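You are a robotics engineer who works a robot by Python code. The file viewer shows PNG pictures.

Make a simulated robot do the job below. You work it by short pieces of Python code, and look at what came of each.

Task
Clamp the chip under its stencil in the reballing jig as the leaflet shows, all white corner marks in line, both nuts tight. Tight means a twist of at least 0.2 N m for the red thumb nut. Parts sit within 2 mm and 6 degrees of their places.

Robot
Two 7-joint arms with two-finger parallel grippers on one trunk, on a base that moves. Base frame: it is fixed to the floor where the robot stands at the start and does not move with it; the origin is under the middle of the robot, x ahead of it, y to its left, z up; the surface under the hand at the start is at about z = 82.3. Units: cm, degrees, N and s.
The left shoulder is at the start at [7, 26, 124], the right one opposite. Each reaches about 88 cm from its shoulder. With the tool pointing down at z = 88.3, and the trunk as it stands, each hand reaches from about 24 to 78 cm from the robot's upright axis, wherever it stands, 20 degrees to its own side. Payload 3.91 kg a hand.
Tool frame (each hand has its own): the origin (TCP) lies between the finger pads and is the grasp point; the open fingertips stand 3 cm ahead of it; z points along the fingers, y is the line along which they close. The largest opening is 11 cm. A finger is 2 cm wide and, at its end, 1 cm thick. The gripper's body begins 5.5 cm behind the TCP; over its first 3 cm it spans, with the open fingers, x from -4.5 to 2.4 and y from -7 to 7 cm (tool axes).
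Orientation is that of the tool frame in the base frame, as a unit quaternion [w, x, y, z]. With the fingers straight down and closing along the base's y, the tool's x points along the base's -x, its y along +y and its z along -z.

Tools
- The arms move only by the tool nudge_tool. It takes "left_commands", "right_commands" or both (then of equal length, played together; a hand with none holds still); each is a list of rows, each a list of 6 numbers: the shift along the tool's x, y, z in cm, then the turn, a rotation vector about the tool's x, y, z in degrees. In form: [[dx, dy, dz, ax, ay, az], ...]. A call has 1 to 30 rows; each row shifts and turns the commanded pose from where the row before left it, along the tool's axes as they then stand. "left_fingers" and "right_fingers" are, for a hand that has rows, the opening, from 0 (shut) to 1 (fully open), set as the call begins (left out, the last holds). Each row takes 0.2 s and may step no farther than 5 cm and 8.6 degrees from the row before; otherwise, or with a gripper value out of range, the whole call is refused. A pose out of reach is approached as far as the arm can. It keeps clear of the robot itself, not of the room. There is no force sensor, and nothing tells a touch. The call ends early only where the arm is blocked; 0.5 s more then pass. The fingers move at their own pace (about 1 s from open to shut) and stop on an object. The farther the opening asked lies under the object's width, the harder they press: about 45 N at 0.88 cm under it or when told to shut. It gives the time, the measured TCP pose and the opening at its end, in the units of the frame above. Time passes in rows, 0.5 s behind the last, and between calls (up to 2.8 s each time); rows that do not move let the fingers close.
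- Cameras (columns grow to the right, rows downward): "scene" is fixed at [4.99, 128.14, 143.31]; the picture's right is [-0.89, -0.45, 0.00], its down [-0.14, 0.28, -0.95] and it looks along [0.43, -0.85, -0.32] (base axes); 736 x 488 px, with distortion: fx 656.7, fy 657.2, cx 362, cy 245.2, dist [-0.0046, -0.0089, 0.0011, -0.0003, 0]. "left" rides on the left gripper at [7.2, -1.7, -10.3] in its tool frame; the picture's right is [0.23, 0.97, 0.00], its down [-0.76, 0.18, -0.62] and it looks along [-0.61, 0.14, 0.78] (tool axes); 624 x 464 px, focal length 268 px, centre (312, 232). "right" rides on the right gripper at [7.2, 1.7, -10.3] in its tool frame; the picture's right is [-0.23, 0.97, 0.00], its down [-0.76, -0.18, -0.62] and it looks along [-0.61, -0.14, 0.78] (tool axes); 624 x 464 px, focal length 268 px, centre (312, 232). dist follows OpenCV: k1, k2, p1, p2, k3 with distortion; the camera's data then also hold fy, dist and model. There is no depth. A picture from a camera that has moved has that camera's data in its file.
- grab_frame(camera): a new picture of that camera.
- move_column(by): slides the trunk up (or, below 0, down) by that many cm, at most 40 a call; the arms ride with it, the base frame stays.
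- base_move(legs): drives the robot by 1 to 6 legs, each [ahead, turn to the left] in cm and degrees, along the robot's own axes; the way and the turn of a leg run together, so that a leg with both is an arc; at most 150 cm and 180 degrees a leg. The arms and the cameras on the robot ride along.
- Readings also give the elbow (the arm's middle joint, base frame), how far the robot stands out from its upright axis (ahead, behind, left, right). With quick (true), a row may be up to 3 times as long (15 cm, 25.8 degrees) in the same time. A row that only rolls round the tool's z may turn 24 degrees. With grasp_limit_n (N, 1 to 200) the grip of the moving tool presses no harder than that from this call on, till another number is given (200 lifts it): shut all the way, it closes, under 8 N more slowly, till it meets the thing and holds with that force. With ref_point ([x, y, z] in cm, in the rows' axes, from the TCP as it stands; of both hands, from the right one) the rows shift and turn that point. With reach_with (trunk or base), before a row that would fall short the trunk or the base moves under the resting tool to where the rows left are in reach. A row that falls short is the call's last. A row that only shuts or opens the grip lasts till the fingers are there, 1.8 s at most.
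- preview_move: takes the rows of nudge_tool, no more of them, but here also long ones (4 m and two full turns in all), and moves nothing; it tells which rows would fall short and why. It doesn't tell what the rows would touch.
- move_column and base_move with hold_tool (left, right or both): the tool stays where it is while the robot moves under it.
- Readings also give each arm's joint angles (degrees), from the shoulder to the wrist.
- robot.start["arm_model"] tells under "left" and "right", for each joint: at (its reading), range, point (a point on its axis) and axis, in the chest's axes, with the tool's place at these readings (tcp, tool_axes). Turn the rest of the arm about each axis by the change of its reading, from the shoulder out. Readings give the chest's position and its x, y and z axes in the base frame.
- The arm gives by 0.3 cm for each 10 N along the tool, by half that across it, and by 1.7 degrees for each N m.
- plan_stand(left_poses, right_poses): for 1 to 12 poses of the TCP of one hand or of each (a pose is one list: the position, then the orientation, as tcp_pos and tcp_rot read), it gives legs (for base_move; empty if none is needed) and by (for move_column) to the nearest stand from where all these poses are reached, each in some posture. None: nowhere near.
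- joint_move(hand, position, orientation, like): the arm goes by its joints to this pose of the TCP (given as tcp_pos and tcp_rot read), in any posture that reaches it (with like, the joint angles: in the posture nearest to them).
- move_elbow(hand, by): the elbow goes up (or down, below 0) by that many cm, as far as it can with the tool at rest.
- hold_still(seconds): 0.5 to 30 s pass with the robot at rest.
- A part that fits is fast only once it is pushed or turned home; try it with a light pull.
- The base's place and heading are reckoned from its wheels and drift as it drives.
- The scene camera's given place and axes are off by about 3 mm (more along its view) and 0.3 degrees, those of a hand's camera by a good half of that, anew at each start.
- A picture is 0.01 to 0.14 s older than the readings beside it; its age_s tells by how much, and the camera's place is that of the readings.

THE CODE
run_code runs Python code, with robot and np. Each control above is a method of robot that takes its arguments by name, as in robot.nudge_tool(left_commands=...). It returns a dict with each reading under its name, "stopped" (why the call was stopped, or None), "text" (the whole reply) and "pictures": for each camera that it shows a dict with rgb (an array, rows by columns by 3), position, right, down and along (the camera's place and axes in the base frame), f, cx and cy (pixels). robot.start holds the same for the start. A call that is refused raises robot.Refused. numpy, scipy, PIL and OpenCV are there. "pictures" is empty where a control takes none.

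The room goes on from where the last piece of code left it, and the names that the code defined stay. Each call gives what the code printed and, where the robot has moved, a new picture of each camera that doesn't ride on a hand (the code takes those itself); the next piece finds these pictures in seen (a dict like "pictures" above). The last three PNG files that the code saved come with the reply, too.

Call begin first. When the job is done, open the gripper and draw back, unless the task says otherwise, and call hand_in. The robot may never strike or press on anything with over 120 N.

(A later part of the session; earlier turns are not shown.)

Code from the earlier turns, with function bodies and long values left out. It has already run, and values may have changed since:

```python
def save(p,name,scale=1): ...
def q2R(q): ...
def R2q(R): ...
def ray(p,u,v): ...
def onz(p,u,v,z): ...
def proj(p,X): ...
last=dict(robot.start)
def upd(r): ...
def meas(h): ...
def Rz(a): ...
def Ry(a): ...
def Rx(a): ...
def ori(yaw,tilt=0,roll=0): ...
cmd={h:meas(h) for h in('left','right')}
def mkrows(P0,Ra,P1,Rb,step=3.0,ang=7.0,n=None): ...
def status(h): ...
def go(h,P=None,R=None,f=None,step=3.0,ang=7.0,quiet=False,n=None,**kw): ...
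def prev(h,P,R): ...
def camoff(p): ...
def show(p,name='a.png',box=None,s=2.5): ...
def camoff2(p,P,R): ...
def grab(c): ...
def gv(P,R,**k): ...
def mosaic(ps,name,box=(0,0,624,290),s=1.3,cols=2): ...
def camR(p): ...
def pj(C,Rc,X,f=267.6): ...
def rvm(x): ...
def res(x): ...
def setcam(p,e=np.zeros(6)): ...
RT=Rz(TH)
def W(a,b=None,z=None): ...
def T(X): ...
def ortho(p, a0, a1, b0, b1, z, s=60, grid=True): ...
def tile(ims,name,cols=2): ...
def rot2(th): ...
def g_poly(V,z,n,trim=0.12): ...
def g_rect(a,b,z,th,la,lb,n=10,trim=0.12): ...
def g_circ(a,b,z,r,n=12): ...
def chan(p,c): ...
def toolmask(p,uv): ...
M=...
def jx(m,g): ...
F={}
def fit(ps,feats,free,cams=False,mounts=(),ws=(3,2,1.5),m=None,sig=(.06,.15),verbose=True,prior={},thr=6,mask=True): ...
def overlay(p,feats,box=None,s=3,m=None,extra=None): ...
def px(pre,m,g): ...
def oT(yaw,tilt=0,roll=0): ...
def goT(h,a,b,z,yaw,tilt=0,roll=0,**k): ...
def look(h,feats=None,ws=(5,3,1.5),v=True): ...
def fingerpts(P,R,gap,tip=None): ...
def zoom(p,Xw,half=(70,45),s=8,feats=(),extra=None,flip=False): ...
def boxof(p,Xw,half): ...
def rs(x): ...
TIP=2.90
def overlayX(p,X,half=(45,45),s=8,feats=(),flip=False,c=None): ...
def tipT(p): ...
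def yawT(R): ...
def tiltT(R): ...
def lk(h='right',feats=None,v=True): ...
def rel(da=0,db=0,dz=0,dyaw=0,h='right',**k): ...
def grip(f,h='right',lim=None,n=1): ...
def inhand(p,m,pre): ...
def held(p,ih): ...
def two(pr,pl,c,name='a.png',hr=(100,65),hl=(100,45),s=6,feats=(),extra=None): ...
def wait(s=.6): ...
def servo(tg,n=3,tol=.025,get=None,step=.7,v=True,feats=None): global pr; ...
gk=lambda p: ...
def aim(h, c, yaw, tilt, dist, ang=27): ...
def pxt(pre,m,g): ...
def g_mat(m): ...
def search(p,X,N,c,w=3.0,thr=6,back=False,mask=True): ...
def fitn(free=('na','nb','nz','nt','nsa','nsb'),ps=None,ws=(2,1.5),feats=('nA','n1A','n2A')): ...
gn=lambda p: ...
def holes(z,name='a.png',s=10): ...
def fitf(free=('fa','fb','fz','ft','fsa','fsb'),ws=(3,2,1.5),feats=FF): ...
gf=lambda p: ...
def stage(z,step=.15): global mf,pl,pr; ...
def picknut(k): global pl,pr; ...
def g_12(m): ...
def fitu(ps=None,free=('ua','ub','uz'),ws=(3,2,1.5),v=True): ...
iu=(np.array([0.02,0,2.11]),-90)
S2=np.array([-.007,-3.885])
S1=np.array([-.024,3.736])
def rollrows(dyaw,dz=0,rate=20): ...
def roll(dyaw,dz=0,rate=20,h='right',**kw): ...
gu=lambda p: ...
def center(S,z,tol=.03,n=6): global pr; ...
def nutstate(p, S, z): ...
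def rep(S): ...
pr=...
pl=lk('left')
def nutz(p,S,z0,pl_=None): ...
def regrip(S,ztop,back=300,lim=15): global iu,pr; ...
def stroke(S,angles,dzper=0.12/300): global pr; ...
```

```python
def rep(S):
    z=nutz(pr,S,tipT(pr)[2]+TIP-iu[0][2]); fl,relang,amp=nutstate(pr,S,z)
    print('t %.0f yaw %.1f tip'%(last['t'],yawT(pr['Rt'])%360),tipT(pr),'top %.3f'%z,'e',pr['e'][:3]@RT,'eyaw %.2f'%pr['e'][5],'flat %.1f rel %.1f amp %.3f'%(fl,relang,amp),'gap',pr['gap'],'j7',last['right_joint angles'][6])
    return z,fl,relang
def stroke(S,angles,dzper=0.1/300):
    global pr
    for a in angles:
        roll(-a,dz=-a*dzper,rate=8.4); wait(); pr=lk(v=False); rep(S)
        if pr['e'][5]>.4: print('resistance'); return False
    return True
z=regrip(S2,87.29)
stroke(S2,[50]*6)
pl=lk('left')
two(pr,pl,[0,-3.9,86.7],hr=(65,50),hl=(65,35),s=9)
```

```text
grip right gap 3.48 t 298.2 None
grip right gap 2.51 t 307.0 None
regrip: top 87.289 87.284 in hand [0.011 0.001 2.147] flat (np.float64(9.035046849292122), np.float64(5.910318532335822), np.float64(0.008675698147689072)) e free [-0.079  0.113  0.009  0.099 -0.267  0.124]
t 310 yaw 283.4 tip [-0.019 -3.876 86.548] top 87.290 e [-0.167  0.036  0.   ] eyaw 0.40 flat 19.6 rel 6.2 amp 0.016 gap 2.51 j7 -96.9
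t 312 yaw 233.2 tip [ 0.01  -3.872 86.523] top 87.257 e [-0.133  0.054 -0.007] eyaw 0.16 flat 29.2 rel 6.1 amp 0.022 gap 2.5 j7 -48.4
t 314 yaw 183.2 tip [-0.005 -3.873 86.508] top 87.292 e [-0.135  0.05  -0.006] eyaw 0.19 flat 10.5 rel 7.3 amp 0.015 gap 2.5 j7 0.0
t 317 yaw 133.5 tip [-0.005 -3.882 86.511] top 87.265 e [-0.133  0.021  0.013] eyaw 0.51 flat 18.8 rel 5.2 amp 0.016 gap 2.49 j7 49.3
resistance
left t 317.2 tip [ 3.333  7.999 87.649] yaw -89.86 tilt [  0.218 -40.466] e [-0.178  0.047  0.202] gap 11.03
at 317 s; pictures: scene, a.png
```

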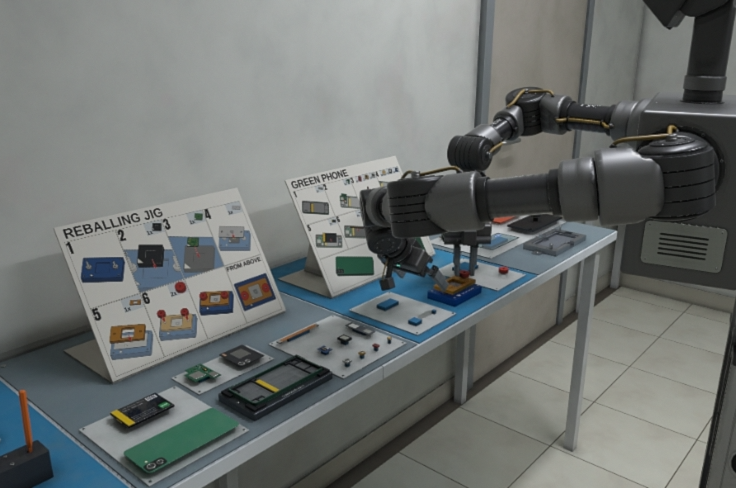

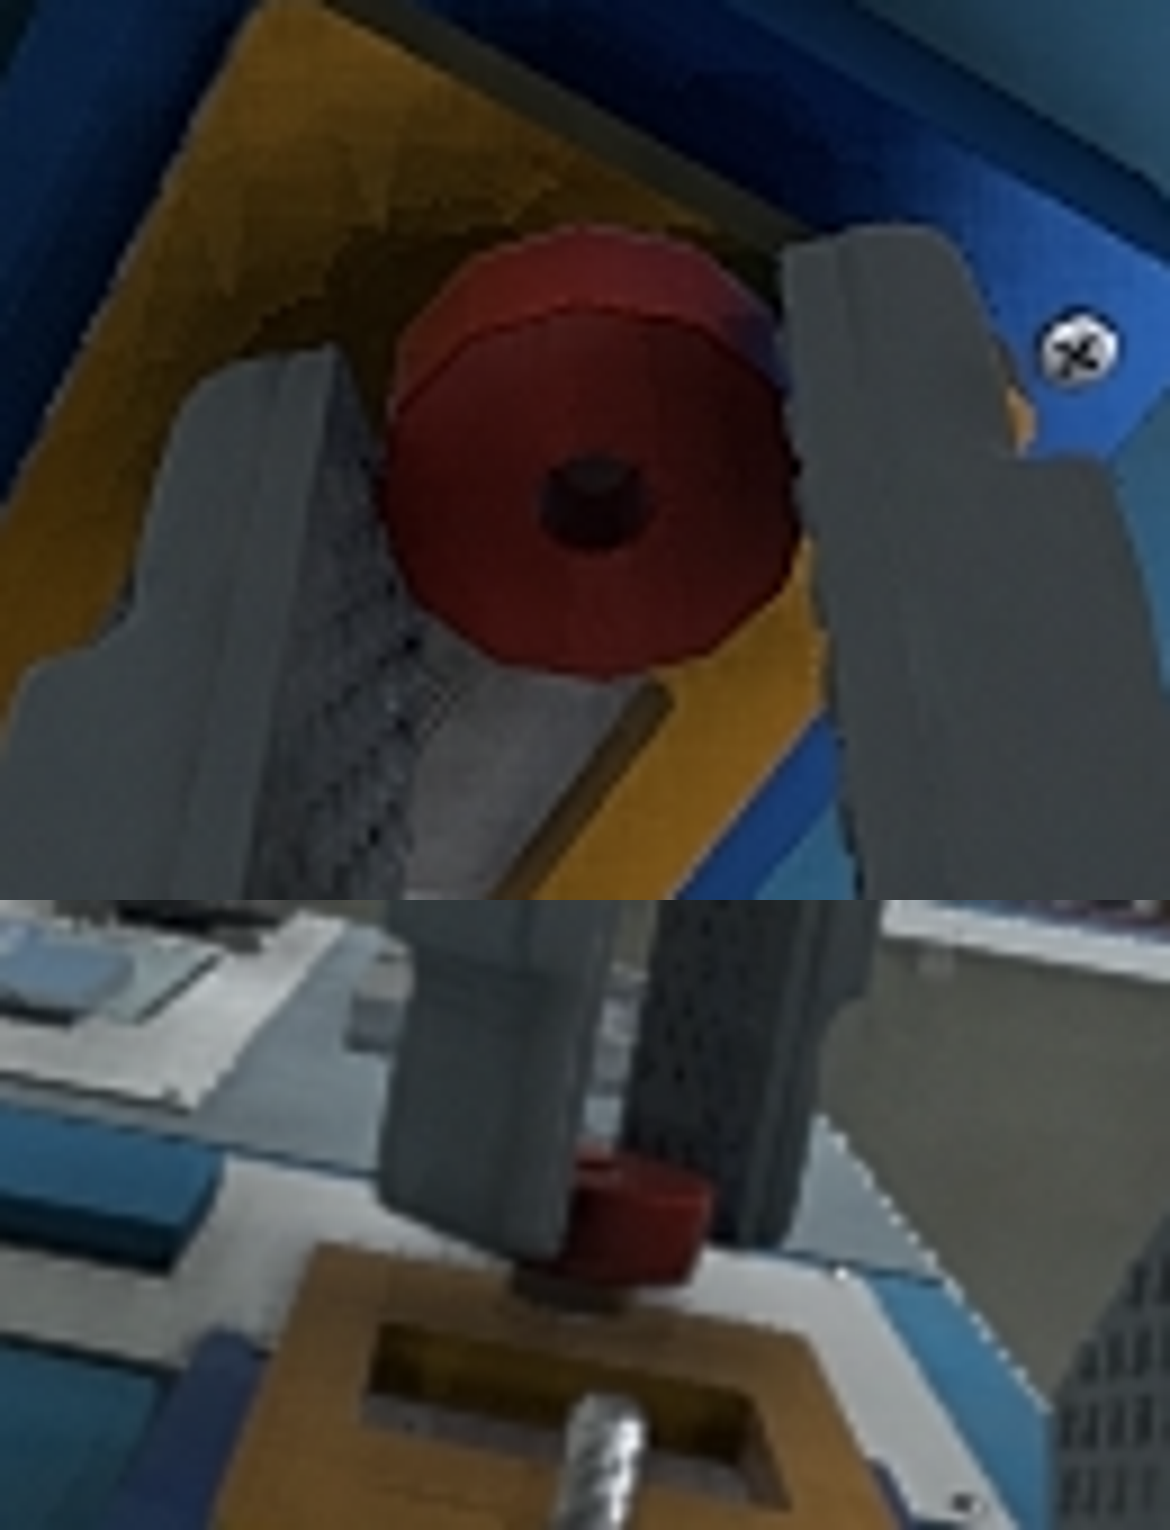

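```python
def stroke(S,angles,dzper=0.1/360,rel0=None):
    global pr
    for a in angles:
        roll(-a,dz=-a*dzper,rate=8.4); wait(); pr=lk(v=False); z,fl,ra=rep(S)
        if rel0 is None: rel0=ra
        if abs((ra-rel0+15)%30-15)>4.5: print('SLIP?'); return False
    return True
ok=stroke(S2,[50,50],rel0=6.2)
if ok:
    z=regrip(S2,87.22); r0=nutstate(pr,S2,z)[1]
    ok=stroke(S2,[40]*7+[20],rel0=r0)
pl=lk('left')
two(pr,pl,[0,-3.9,86.7],hr=(65,50),hl=(65,35),s=9)
```

```text
t 320 yaw 83.0 tip [-0.009 -3.902 86.586] top 87.245 e [-0.146  0.009  0.102] eyaw 0.01 flat 24.7 rel 1.7 amp 0.029 gap 2.47 j7 100.7
t 322 yaw 33.4 tip [ 0.001 -3.885 86.577] top 87.216 e [-0.146  0.017  0.108] eyaw 0.39 flat 5.5 rel 2.1 amp 0.046 gap 2.46 j7 150.3
grip right gap 3.45 t 322.9 None
grip right gap 2.52 t 329.7 None
regrip: top 87.204 87.206 in hand [-0.032  0.001  2.134] flat (np.float64(4.459116915692209), np.float64(1.0231877330268873), np.float64(0.020189725608465922)) e free [-0.199  0.107  0.067  0.062 -0.073  0.436]
t 333 yaw 293.3 tip [-0.037 -3.845 86.434] top 87.182 e [-0.219  0.078  0.041] eyaw 0.32 flat 25.7 rel 2.3 amp 0.015 gap 2.52 j7 -106.6
t 335 yaw 253.2 tip [-0.022 -3.832 86.467] top 87.203 e [-0.202  0.098  0.084] eyaw 0.19 flat 15.6 rel 2.4 amp 0.013 gap 2.52 j7 -68.1
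t 337 yaw 213.2 tip [ 0.007 -3.859 86.446] top 87.193 e [-0.162  0.062  0.074] eyaw 0.15 flat 5.8 rel 2.7 amp 0.014 gap 2.52 j7 -29.4
t 339 yaw 173.4 tip [ 0.016 -3.867 86.446] top 87.194 e [-0.149  0.06   0.086] eyaw 0.38 flat 26.6 rel 3.2 amp 0.016 gap 2.52 j7 10.4
t 340 yaw 133.1 tip [ 0.016 -3.899 86.462] top 87.176 e [-0.155  0.025  0.113] eyaw 0.10 flat 18.2 rel 5.1 amp 0.018 gap 2.51 j7 50.7
t 342 yaw 93.3 tip [-0.003 -3.919 86.465] top 87.165 e [-0.171 -0.003  0.127] eyaw 0.34 flat 21.2 rel -12.2 amp 0.002 gap 2.51 j7 89.9
SLIP?
left t 342.5 tip [ 3.336  8.004 87.652] yaw -89.87 tilt [  0.215 -40.464] e [-0.175  0.052  0.205] gap 11.03
at 343 s; pictures: scene, a.png
```

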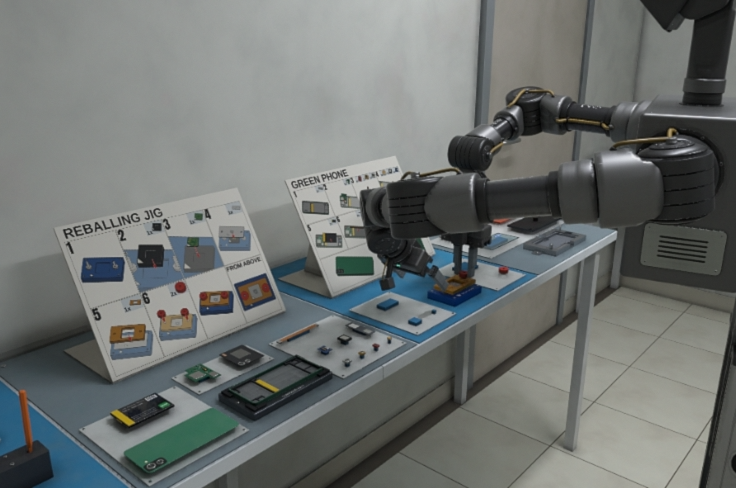

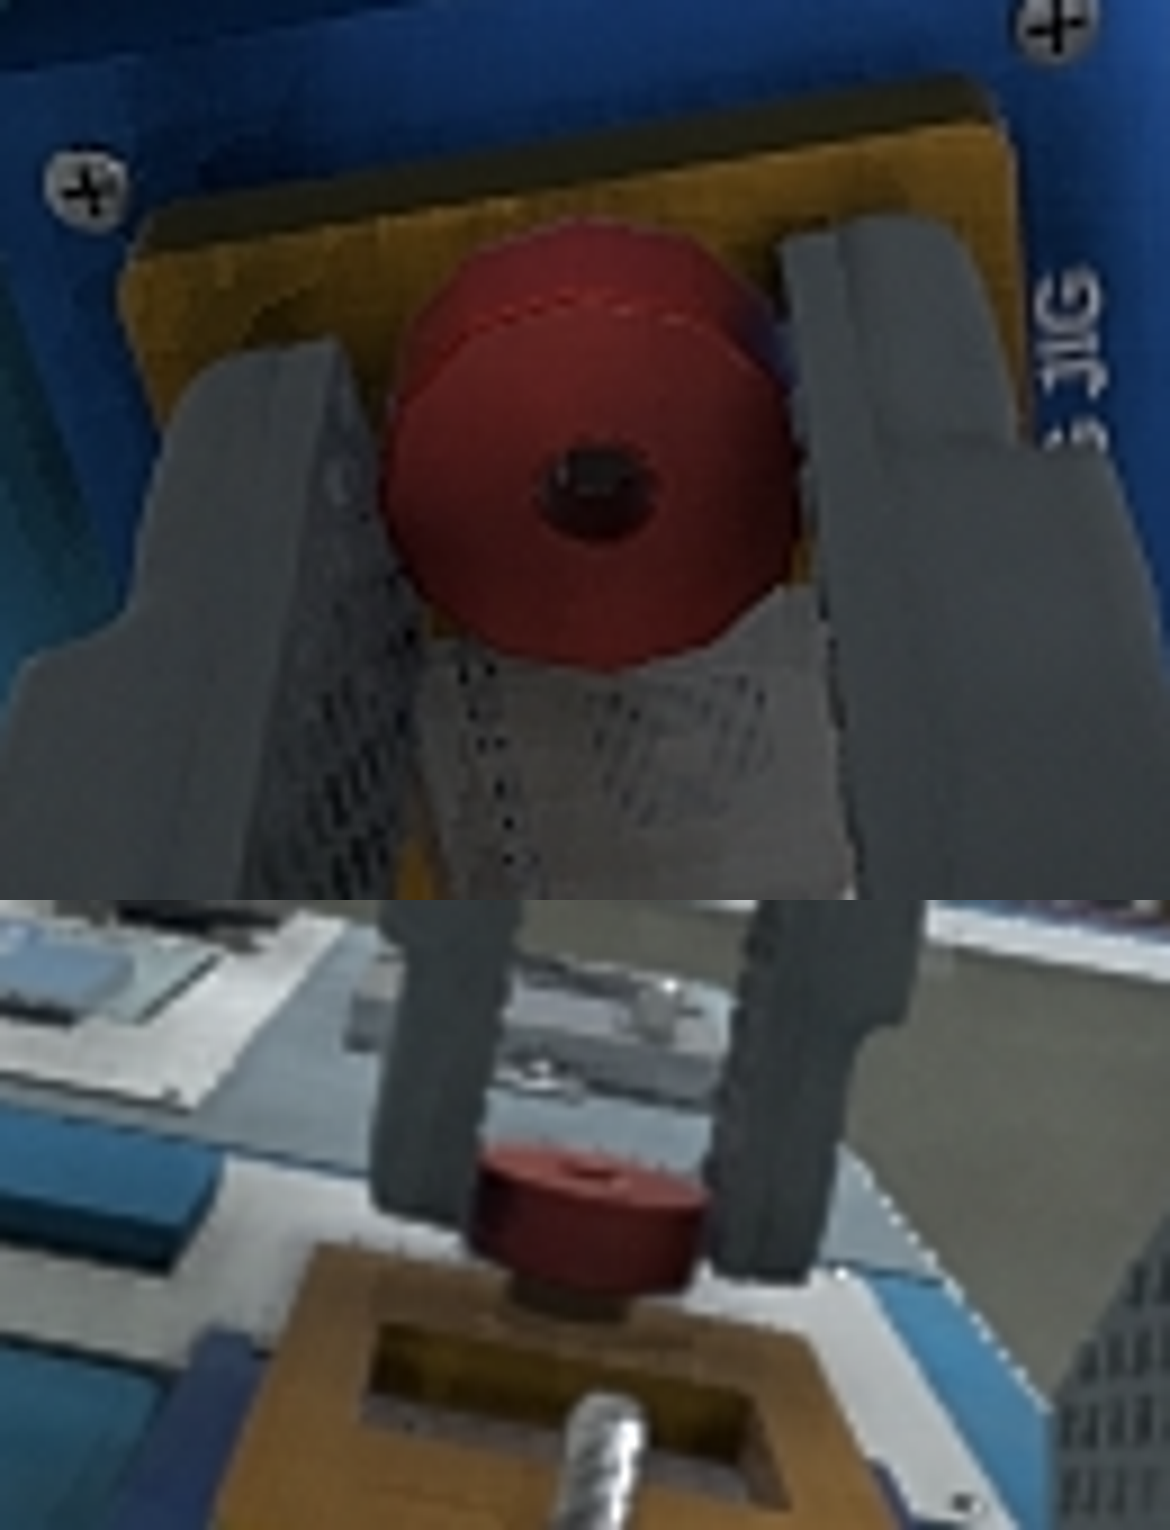

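```python
def nutstate(p,S,z):
    X,N=g_circ(S[0],S[1],z,1.275,180); P=[]
    if 'ch_RC' not in p:
        I=p['rgb'].astype(float); p['ch_RC']=100*np.log((I[...,0]+6)/(I[...,1]+6))
    for c in('ABS','RC'):
        idx,uv,n=search(p,X,N,c,2.0,3,1,False)
        d=np.c_[(uv-[312,232])/267.6,np.ones(len(uv))]@p['Rc'].T
        pts=T(p['C']+d*((z-p['C'][2])/d[:,2])[:,None])
        ang=np.arctan2(pts[:,1]-S[1],pts[:,0]-S[0]); r=np.hypot(pts[:,0]-S[0],pts[:,1]-S[1])
        cam=T(p['C']); ca=np.arctan2(S[1]-cam[1],S[0]-cam[0]); k=np.abs((ang-ca+np.pi)%(2*np.pi)-np.pi)<np.radians(62)
        P.append((ang[k],r[k]))
    ph=np.arange(0,30,.25); cost=np.zeros(len(ph))
    for ang,r in P:
        if len(r)<15: continue
        A=np.c_[np.ones(len(r)),np.cos(ang),np.sin(ang),np.cos(2*ang),np.sin(2*ang)]
        for i,f in enumerate(ph):
            y=r-.8*1.255/np.cos(np.radians((np.degrees(ang)-f+15)%30-15)); w=np.ones(len(r))
            for it in range(4):
                c=np.linalg.lstsq(A*w[:,None],y*w,rcond=None)[0]; e=y-A@c; w=1/np.sqrt(1+(e/.012)**2)
            cost[i]+=np.log1p((e/.012)**2).sum()
    f=ph[cost.argmin()]
    return f,(f-yawT(p['Rt'])+15)%30-15,1-cost.min()/cost.max()
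rep(S2)
r0=nutstate(pr,S2,87.17)[1]
ok=stroke(S2,[40,20],rel0=r0)
if ok:
    z=regrip(S2,87.15); r0=nutstate(pr,S2,z)[1]
    ok=stroke(S2,[40]*7+[20],rel0=r0)
pl=lk('left')
two(pr,pl,[0,-3.9,86.7],hr=(65,50),hl=(65,35),s=9)
```

```text
t 342 yaw 93.3 tip [-0.003 -3.919 86.465] top 87.165 e [-0.171 -0.003  0.127] eyaw 0.34 flat 8.5 rel 5.2 amp 0.628 gap 2.51 j7 89.9
t 345 yaw 53.2 tip [-0.024 -3.917 86.48 ] top 87.127 e [-0.192 -0.005  0.153] eyaw 0.20 flat 0.2 rel 7.1 amp 0.374 gap 2.53 j7 130.2
t 346 yaw 33.3 tip [-0.004 -3.886 86.488] top 87.120 e [-0.183  0.028  0.166] eyaw 0.25 flat 12.5 rel 9.2 amp 0.569 gap 2.49 j7 150.0
grip right gap 3.5 t 347.6 None
grip right gap 2.37 t 356.1 None
regrip: top 87.106 87.119 in hand [ 0.01  -0.     2.085] flat (np.float64(13.25), np.float64(9.913413569454207), np.float64(0.7616310247763493)) e free [-0.15   0.053  0.157  0.104 -0.046  0.337]
t 359 yaw 293.2 tip [-0.023 -3.884 86.297] top 87.103 e [-0.182  0.045  0.123] eyaw 0.17 flat 1.2 rel 8.1 amp 0.860 gap 2.37 j7 -107.1
t 361 yaw 253.1 tip [-0.034 -3.866 86.309] top 87.116 e [-0.194  0.061  0.145] eyaw 0.14 flat 20.2 rel 7.1 amp 0.752 gap 2.37 j7 -67.9
t 363 yaw 212.9 tip [-0.01  -3.878 86.282] top 87.094 e [-0.164  0.061  0.129] eyaw -0.07 flat 12.2 rel 9.3 amp 0.644 gap 2.37 j7 -28.9
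t 365 yaw 173.1 tip [-0.016 -3.864 86.273] top 87.101 e [-0.151  0.07   0.132] eyaw 0.05 flat 0.8 rel 7.7 amp 0.814 gap 2.37 j7 10.9
t 368 yaw 133.0 tip [-0.005 -3.882 86.289] top 87.089 e [-0.15   0.049  0.159] eyaw 0.02 flat 22.0 rel 9.0 amp 0.866 gap 2.37 j7 50.8
t 370 yaw 93.3 tip [-0.003 -3.898 86.315] top 87.093 e [-0.157  0.025  0.196] eyaw 0.31 flat 12.8 rel 9.4 amp 0.671 gap 2.37 j7 90.5
t 371 yaw 53.4 tip [-0.015 -3.906 86.304] top 87.047 e [-0.164  0.015  0.196] eyaw 0.36 flat 2.8 rel 9.4 amp 0.458 gap 2.37 j7 130.3
t 373 yaw 33.4 tip [-0.013 -3.893 86.299] top 87.051 e [-0.167  0.028  0.196] eyaw 0.35 flat 13.5 rel 10.1 amp 0.712 gap 2.37 j7 149.9
left t 373.1 tip [ 3.346  7.998 87.648] yaw -89.87 tilt [  0.197 -40.469] e [-0.164  0.047  0.201] gap 11.03
at 373 s; pictures: scene, a.png
```

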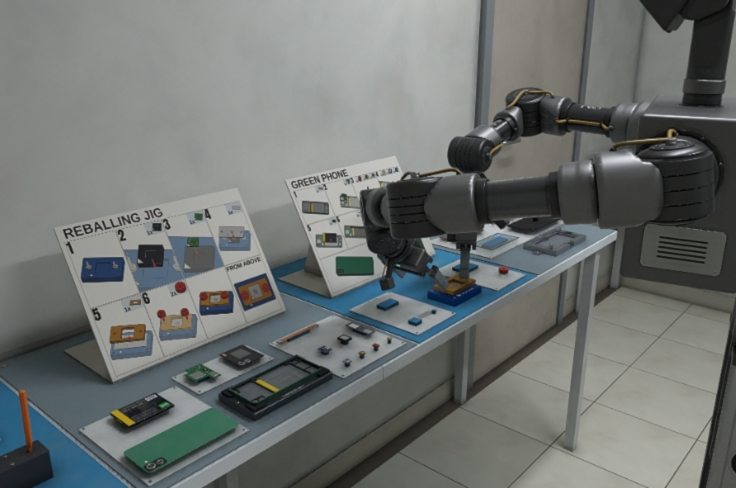

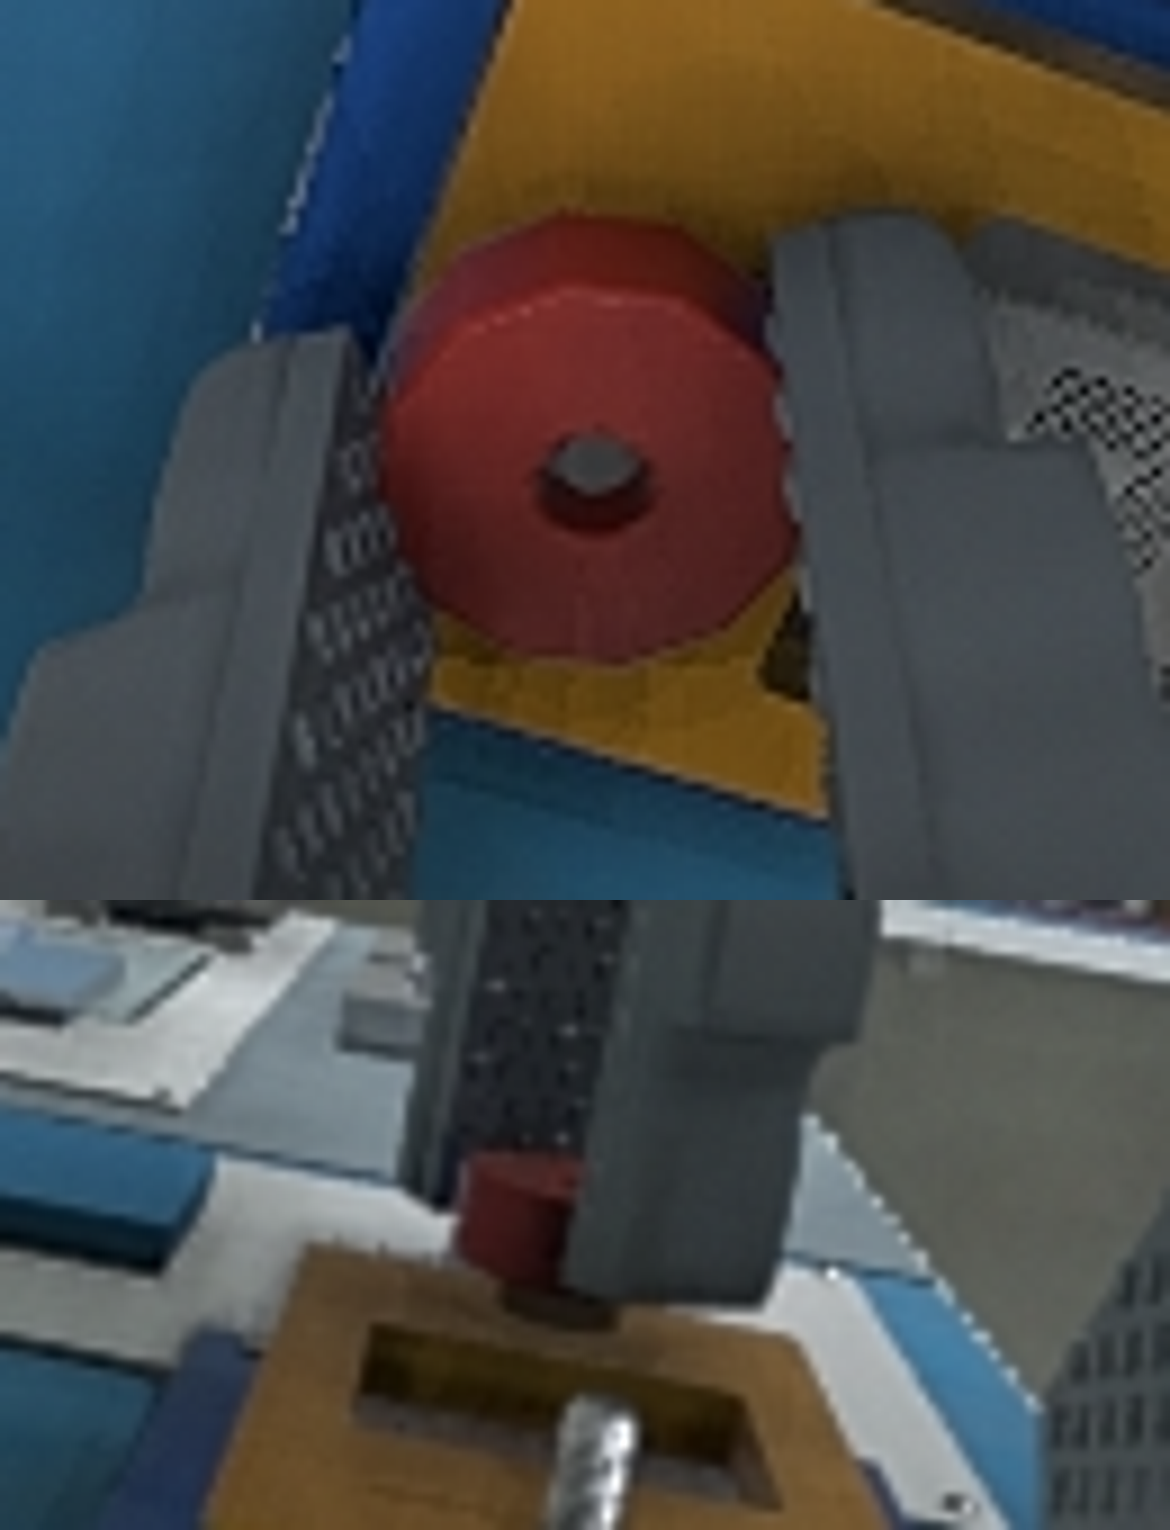

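```python
z=regrip(S2,87.05); r0=nutstate(pr,S2,z)[1]
ok=stroke(S2,[20]*15,rel0=r0)
pl=lk('left')
two(pr,pl,[0,-3.9,86.7],hr=(65,50),hl=(65,35),s=9)
```

```text
grip right gap 3.46 t 374.5 None
grip right gap 2.5 t 380.4 None
regrip: top 87.033 87.034 in hand [0.031 0.002 2.2  ] flat (np.float64(13.5), np.float64(10.194084564029644), np.float64(0.7421330713105645)) e free [-0.178  0.066  0.173  0.079 -0.208  0.306]
t 383 yaw 313.0 tip [-0.013 -3.882 86.341] top 87.044 e [-0.174  0.054  0.244] eyaw 0.02 flat 13.8 rel 0.7 amp 0.773 gap 2.44 j7 -125.3
SLIP?
left t 383.1 tip [ 3.323  7.998 87.663] yaw -89.87 tilt [  0.197 -40.467] e [-0.187  0.046  0.216] gap 11.03
at 383 s; pictures: scene, a.png
```

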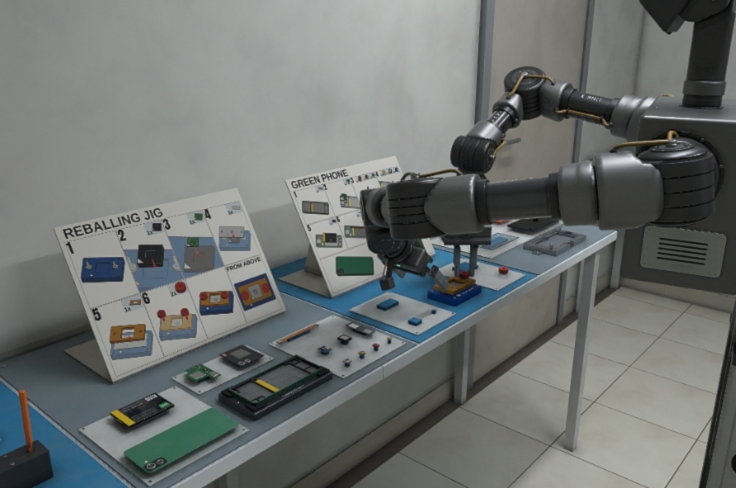

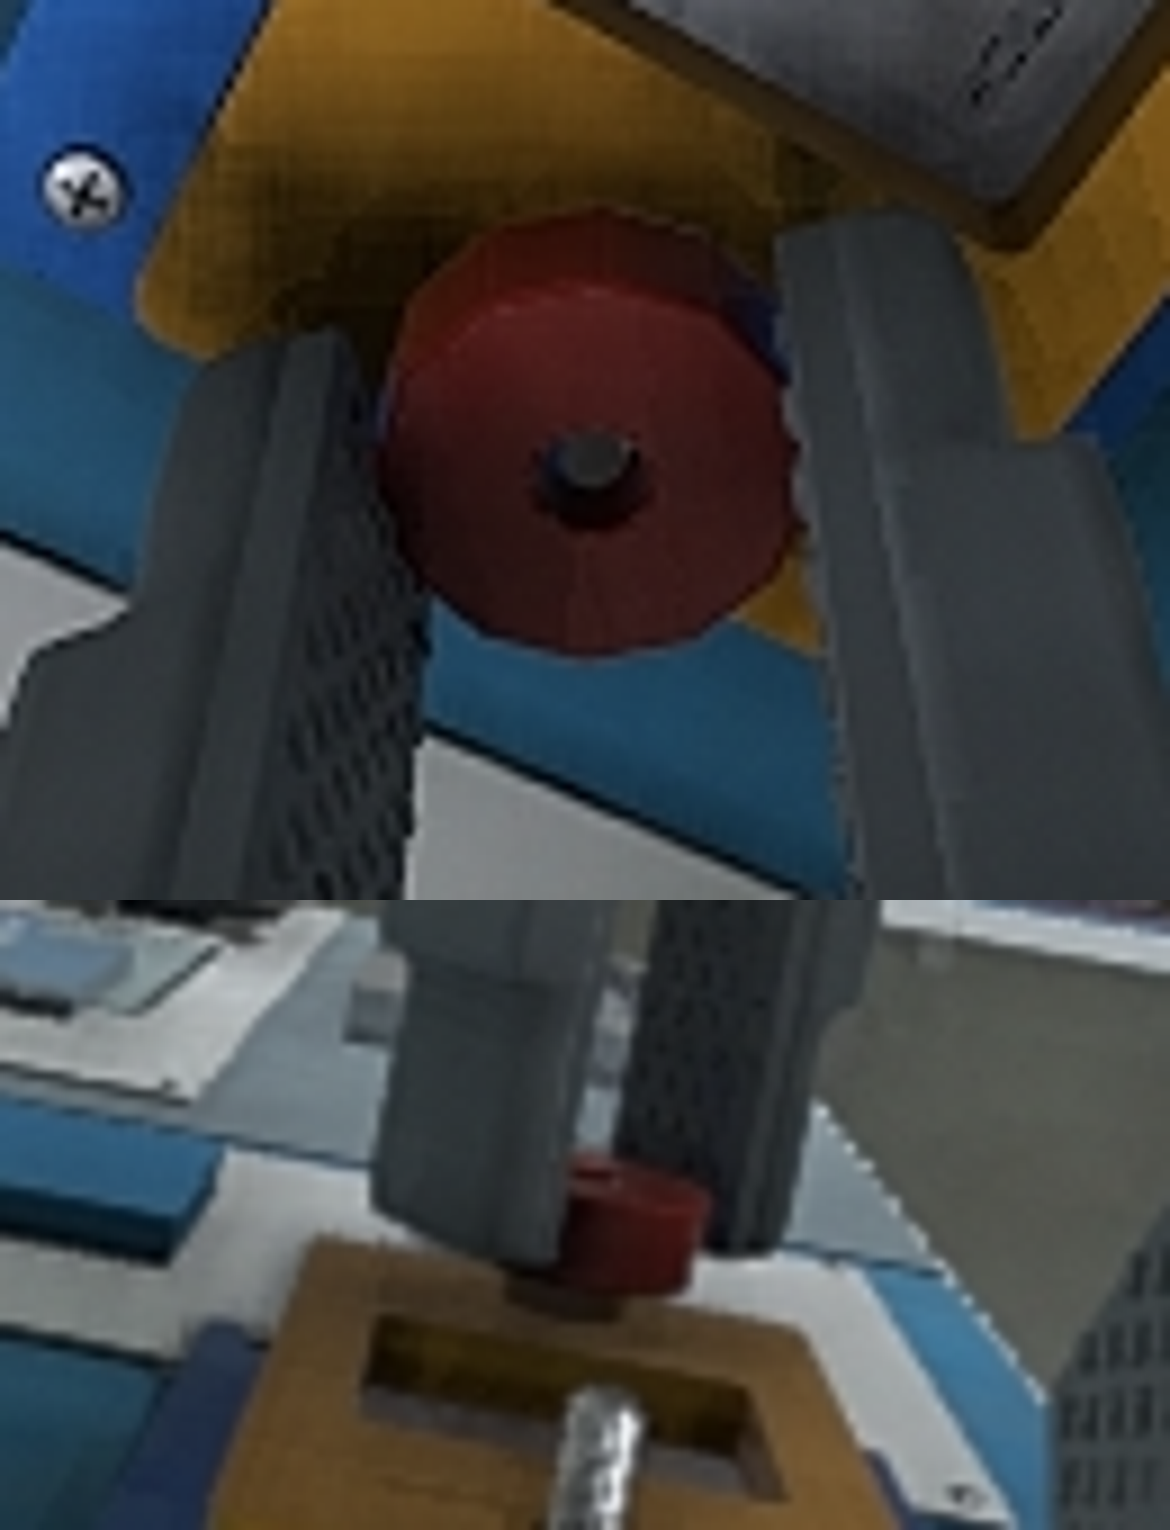

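```python
for a in (8,8,8,8):
    roll(-a,rate=4); wait(); pr=lk(v=False); rep(S2)
```

```text
t 385 yaw 305.3 tip [-0.073 -3.811 86.325] top 87.048 e [-0.228  0.115  0.228] eyaw 0.32 flat 13.0 rel 7.7 amp 0.805 gap 2.34 j7 -118.0
t 386 yaw 297.7 tip [-0.065 -3.781 86.322] top 87.037 e [-0.225  0.135  0.225] eyaw 0.73 flat 6.0 rel 8.3 amp 0.835 gap 2.34 j7 -110.7
t 388 yaw 289.5 tip [-0.061 -3.793 86.342] top 87.042 e [-0.229  0.126  0.245] eyaw 0.54 flat 28.5 rel 9.0 amp 0.848 gap 2.34 j7 -102.8
t 389 yaw 281.5 tip [-0.048 -3.792 86.351] top 87.054 e [-0.207  0.132  0.254] eyaw 0.45 flat 21.5 rel 10.0 amp 0.863 gap 2.34 j7 -95.2
at 389 s; pictures: scene
```

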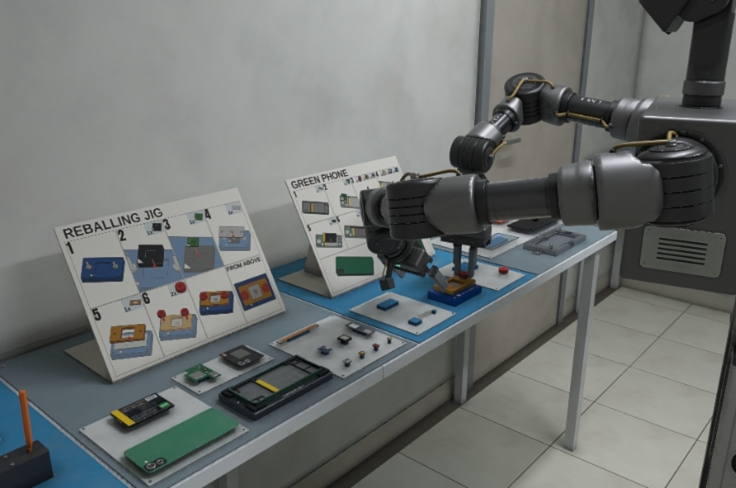

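```python
def yawavg(n=3):
    ys=[]
    for i in range(n):
        p=lk(v=False); ys.append(yawT(p['Rt']))
    return float(np.mean(ys)),float(np.std(ys)),p
y1=yawavg(); grip(3.5/11); wait(); y2=yawavg(); pr=y2[2]; print(y1[:2],y2[:2],'twist',(y1[0]-y2[0])/1.7); rep(S2)
grip(3.5/11); wait(); y3=yawavg(); print(y3[:2])
```

```text
grip right gap 3.46 t 389.7 None
(-78.54760437131252, 0.0019292065966515027) (-78.55802888393936, 0.0024883760351413135) twist 0.00613206625108292
t 390 yaw 281.4 tip [-0.107 -3.842 86.33 ] top 87.036 e [-0.265  0.084  0.233] eyaw 0.44 flat 20.5 rel 9.1 amp 0.898 gap 3.46 j7 -95.2
grip right gap 3.46 t 390.5 None
(-78.52162796775202, 0.0034297809898945777)
at 391 s; pictures: scene
```

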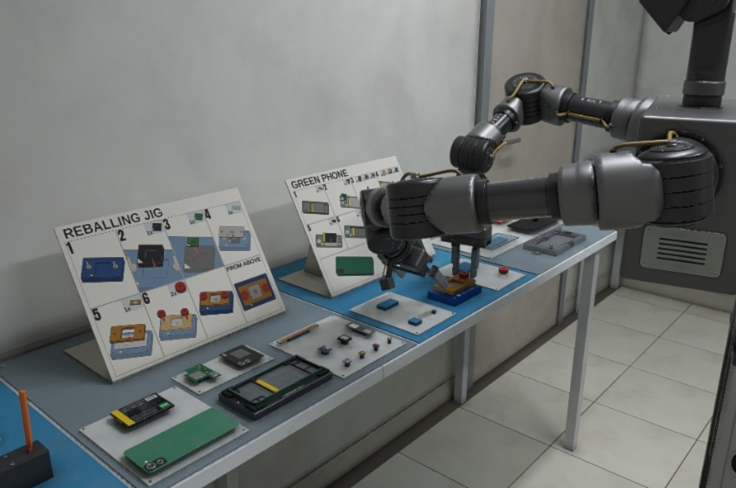

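```python
rel(0,0,3.5,step=1.2)
roll(-188.4+0); status('right')
goT('right',S2[0],S2[1],92.6,93,quiet=True)
grip(3.8/11); wait()
goT('right',M['va'],M['vb'],92,93,quiet=True,step=2.5)
picknut('v')
iu=(np.array([0,0,2.1]),-90)
X,t=held(pr,iu); mu=dict(M); mu.update(ua=X[0],ub=X[1],uz=X[2],ut=t)
print('in hand from pick', )
mu=fit([pr],['u12','uh'],['ua','ub'],m=mu,ws=(3,2,1.5),thr=5); print(inhand(pr,mu,'u'))
zoom(pr,W(X),(65,50),9,extra=W(np.vstack([F[k][0](mu)[0] for k in('u12','uh')]))).save('a.png')
```

```text
right t 394.7 pos [ 50.59 -16.15  92.79] err [-0.161  0.046  0.293] rot err(base) [-0.266 -0.217  0.504] gap 3.46 j [99.0, 21.1, -111.9, 103.3, -70.1, 3.7, 92.6] stopped None
grip right gap 3.77 t 396.0 None
right t 400.1 tip [ -1.926 -19.952  85.579] yaw 93.43 tilt [0.247 0.026] e [-0.162  0.031  0.279] gap 3.77
right t 401.9 tip [ -1.705 -20.     83.266] yaw 93.42 tilt [0.27  0.015] e [-0.042 -0.034  0.245] gap 3.77
right t 402.9 tip [ -1.754 -19.931  83.253] yaw 93.42 tilt [0.236 0.02 ] e [-0.016 -0.005  0.211] gap 3.77
right t 403.8 tip [ -1.803 -20.005  83.237] yaw 93.42 tilt [0.252 0.01 ] e [-0.022 -0.076  0.167] gap 3.77
right t 405.1 tip [ -1.859 -19.929  83.318] yaw 93.43 tilt [0.233 0.023] e [-0.063 -0.043  0.21 ] gap 3.77
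grip right gap 2.43 t 406.5 None
right t 407.1 tip [ -1.775 -19.957  83.258] yaw 93.43 tilt [0.229 0.045] e [ 0.021 -0.073  0.15 ] gap 2.43
right t 408.7 tip [ -1.831 -19.9    84.759] yaw 93.43 tilt [0.174 0.016] e [-0.032 -0.014  0.151] gap 2.43
left t 408.7 tip [ 3.328  7.997 87.655] yaw -89.86 tilt [  0.21  -40.456] e [-0.183  0.044  0.209] gap 11.03
in hand from pick
{'u12': (9, 0.13), 'uh': (14, 0.28)}
ua=-1.839(0.012) ub=-19.861(0.010)
(array([-0.04 ,  0.003,  2.1  ]), np.float64(-90.0))
at 409 s; pictures: scene, a.png
```

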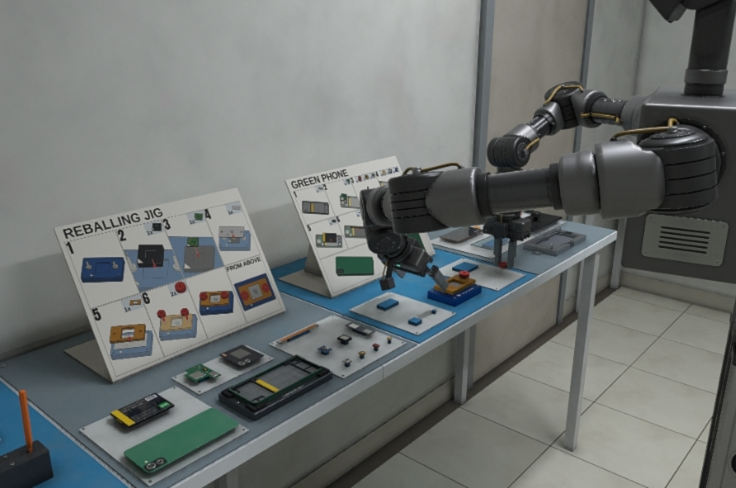

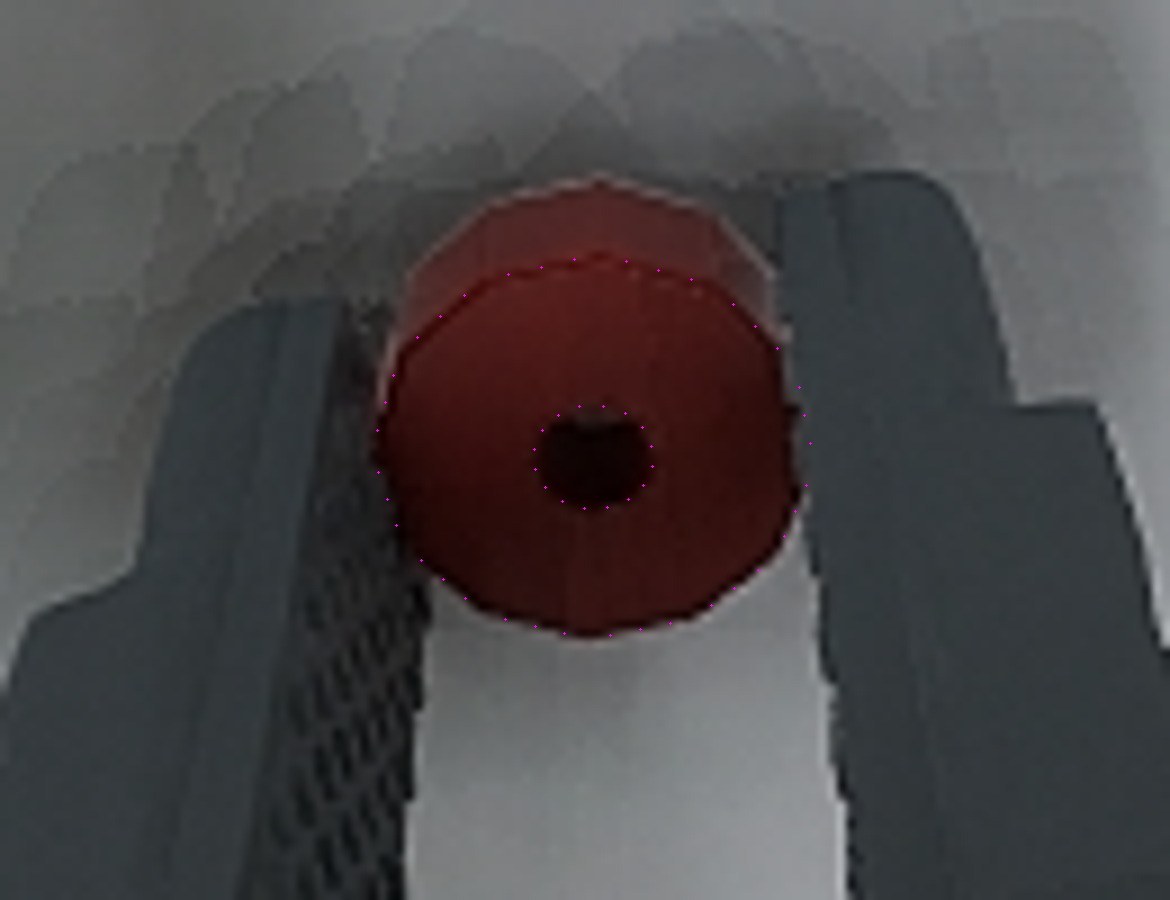

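```python
iu=(np.array([-.015,.002,2.055]),-90)
def resync(p): cmd['right']=(p['P'].copy(),p['Rt'].copy())
resync(pr)
goT('left',3.5,17.6,89.5,-90,45,quiet=True)
rel(0,0,4.6,step=1.5)
goT('right',S1[0],S1[1],92.2,93,quiet=True,step=2)
wait(); pr=lk(); print(last['right_joint angles'])
r=robot.preview_move(right_commands=rollrows(240)); print(r['text'])
if 'every row' in r['text']:
    roll(240); wait(); pr=lk(); print(gu(pr),last['right_joint angles'])
    center(S1,88.45)
    pl=lk('left'); two(pr,pl,[0,3.7,87.5],hr=(65,50),hl=(65,35),s=9)
```

```text
right t 414.6 tip [-0.042  3.677 89.269] yaw 92.90 tilt [-0.017 -0.018] e [-0.018 -0.058 -0.031] gap 2.43
[94.4, 9.9, -109.6, 90.8, -71.3, 3.9, 92.2]
every row is in reach
right t 418.1 tip [-0.031  3.77  89.31 ] yaw -27.51 tilt [-0.055 -0.183] e [-0.004  0.043  0.01 ] gap 2.43
[-0.016  3.767 90.155] [104.7, 4.6, -128.5, 93.5, -52.3, 12.6, -140.1]
[-0.017  3.738 88.449] [-0.004  0.04   0.01 ]
left t 420.0 tip [ 3.42  15.38  87.632] yaw -89.87 tilt [  0.169 -40.469] e [-0.088 -0.171  0.185] gap 11.03
at 420 s; pictures: scene, a.png
```

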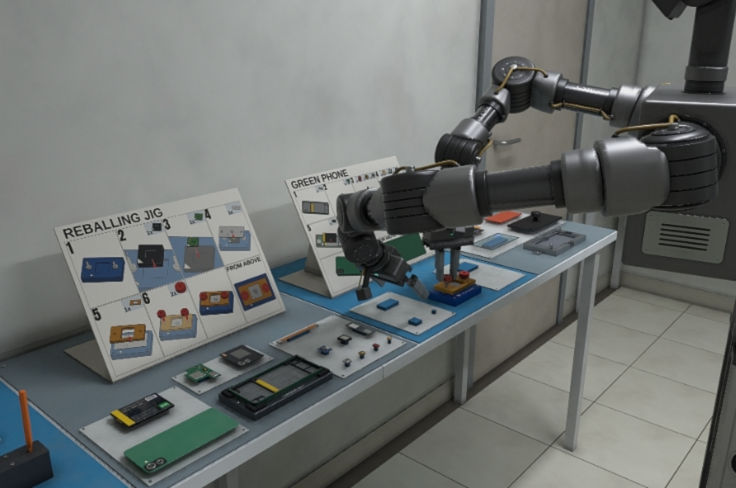

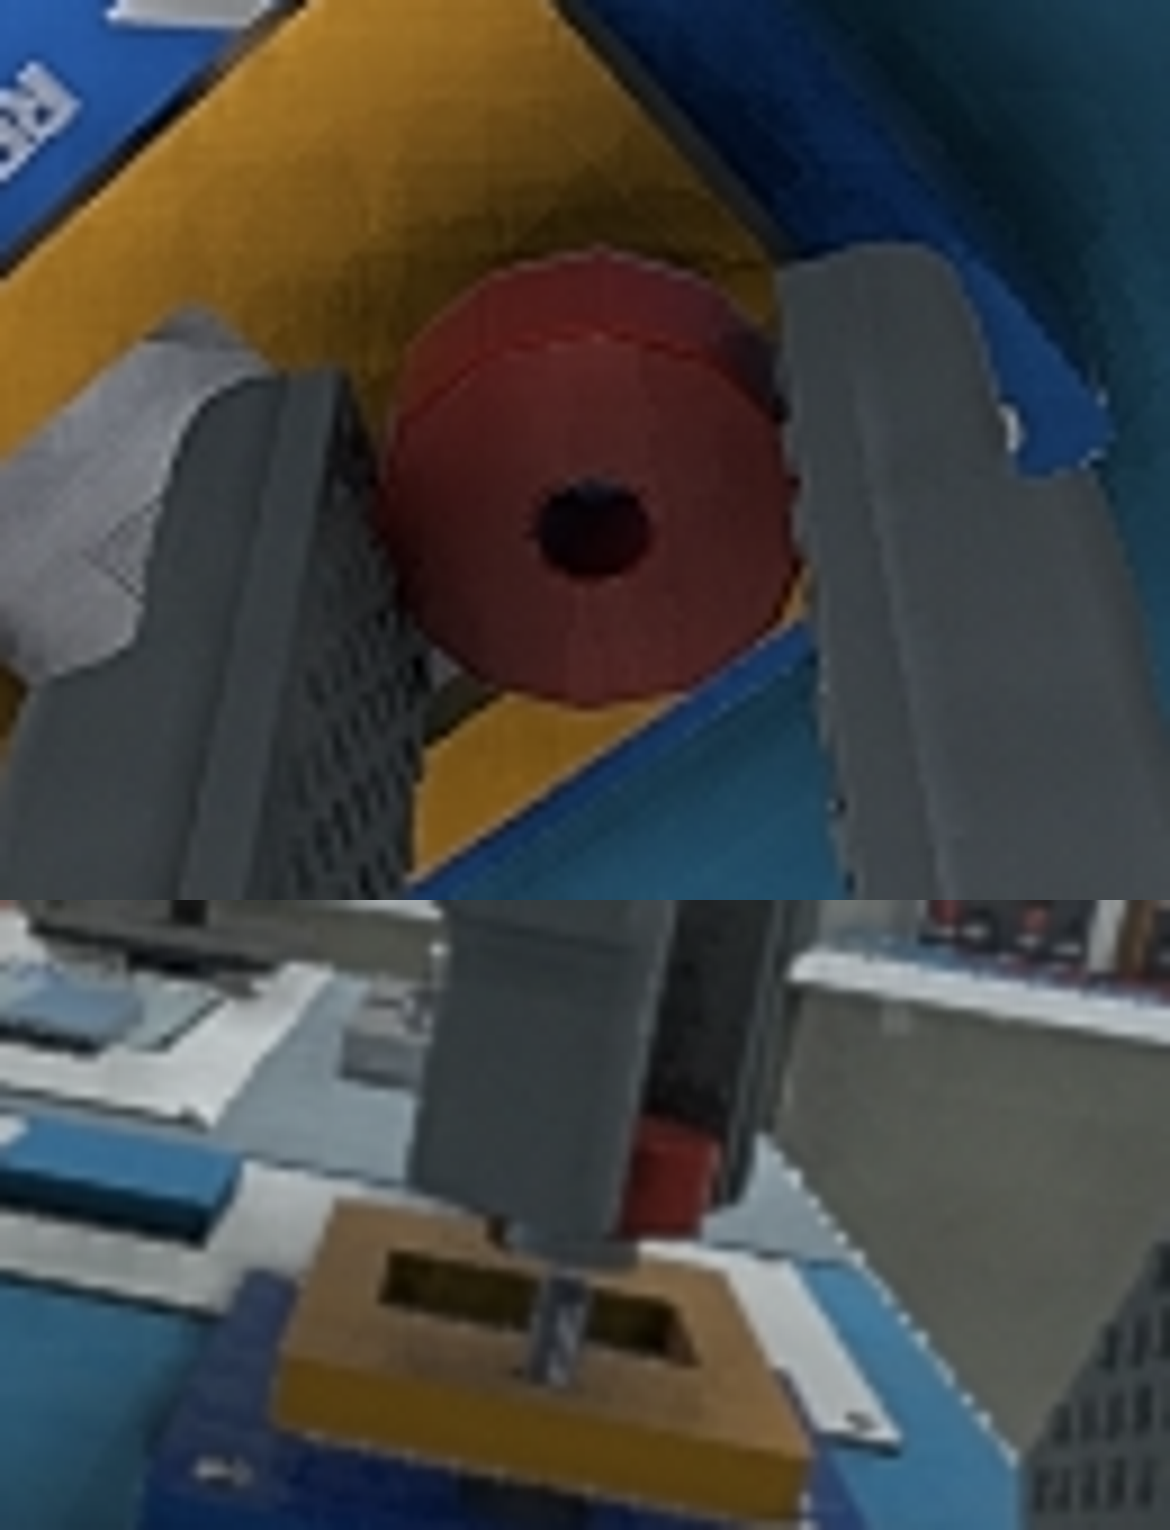

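```python
for i in range(9):
    X=gu(pr); d=(S1-X[:2])*.4
    rel(d[0],d[1],-.14); wait(); pr=lk(v=False); X=gu(pr); print('down',X,pr['e'][:3]@RT)
    if pr['e'][2]>.10: break
rep(S1)
if gu(pr)[2]<87.75:
    for i in range(6):
        roll(-50,dz=-.015,rate=8.4); wait(); pr=lk(v=False); rep(S1)
        if pr['e'][2]<.06 and i<3: rel(0,0,-.07)
pl=lk('left'); two(pr,pl,[0,3.7,87.0],hr=(65,50),hl=(65,35),s=9)
```

```text
down [-0.003  3.748 88.322] [0.014 0.051 0.022]
down [-0.06   3.689 88.199] [-0.035 -0.003  0.039]
down [-0.04   3.698 88.071] [-0.03  -0.013  0.051]
down [-0.009  3.716 87.902] [-0.006 -0.01   0.023]
down [-0.023  3.773 87.739] [-0.014  0.04  -0.001]
down [-0.057  3.747 87.592] [-0.048  0.027 -0.008]
down [-0.035  3.72  87.454] [-0.036  0.005 -0.006]
down [-0.035  3.72  87.452] [-0.04  -0.     0.132]
t 428 yaw 332.9 tip [-0.049  3.724 86.607] top 87.462 e [-0.04  -0.     0.132] eyaw -0.13 flat 27.8 rel -5.1 amp 0.640 gap 2.33 j7 -141.4
t 431 yaw 282.8 tip [-0.044  3.733 86.59 ] top 87.486 e [-0.029  0.011  0.13 ] eyaw -0.16 flat 8.0 rel -4.8 amp 0.799 gap 2.33 j7 -95.4
t 433 yaw 232.9 tip [-0.033  3.747 86.571] top 87.455 e [-0.029  0.028  0.126] eyaw -0.14 flat 17.5 rel -5.4 amp 0.781 gap 2.32 j7 -48.5
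t 435 yaw 182.7 tip [-0.009  3.74  86.545] top 87.432 e [0.006 0.021 0.116] eyaw -0.34 flat 27.5 rel -5.2 amp 0.768 gap 2.32 j7 0.6
t 437 yaw 132.9 tip [-0.021  3.722 86.531] top 87.404 e [-0.008  0.007  0.116] eyaw -0.14 flat 7.8 rel -5.1 amp 0.817 gap 2.32 j7 50.0
t 440 yaw 82.8 tip [-0.014  3.698 86.516] top 87.367 e [-0.    -0.033  0.116] eyaw -0.18 flat 16.0 rel -6.8 amp 0.799 gap 2.32 j7 100.8
t 442 yaw 33.2 tip [-0.035  3.705 86.499] top 87.359 e [-0.024 -0.022  0.114] eyaw 0.16 flat 26.2 rel -6.9 amp 0.650 gap 2.32 j7 150.4
left t 441.7 tip [ 3.407 15.379 87.646] yaw -89.87 tilt [  0.196 -40.473] e [-0.103 -0.173  0.198] gap 11.03
at 442 s; pictures: scene, a.png
```

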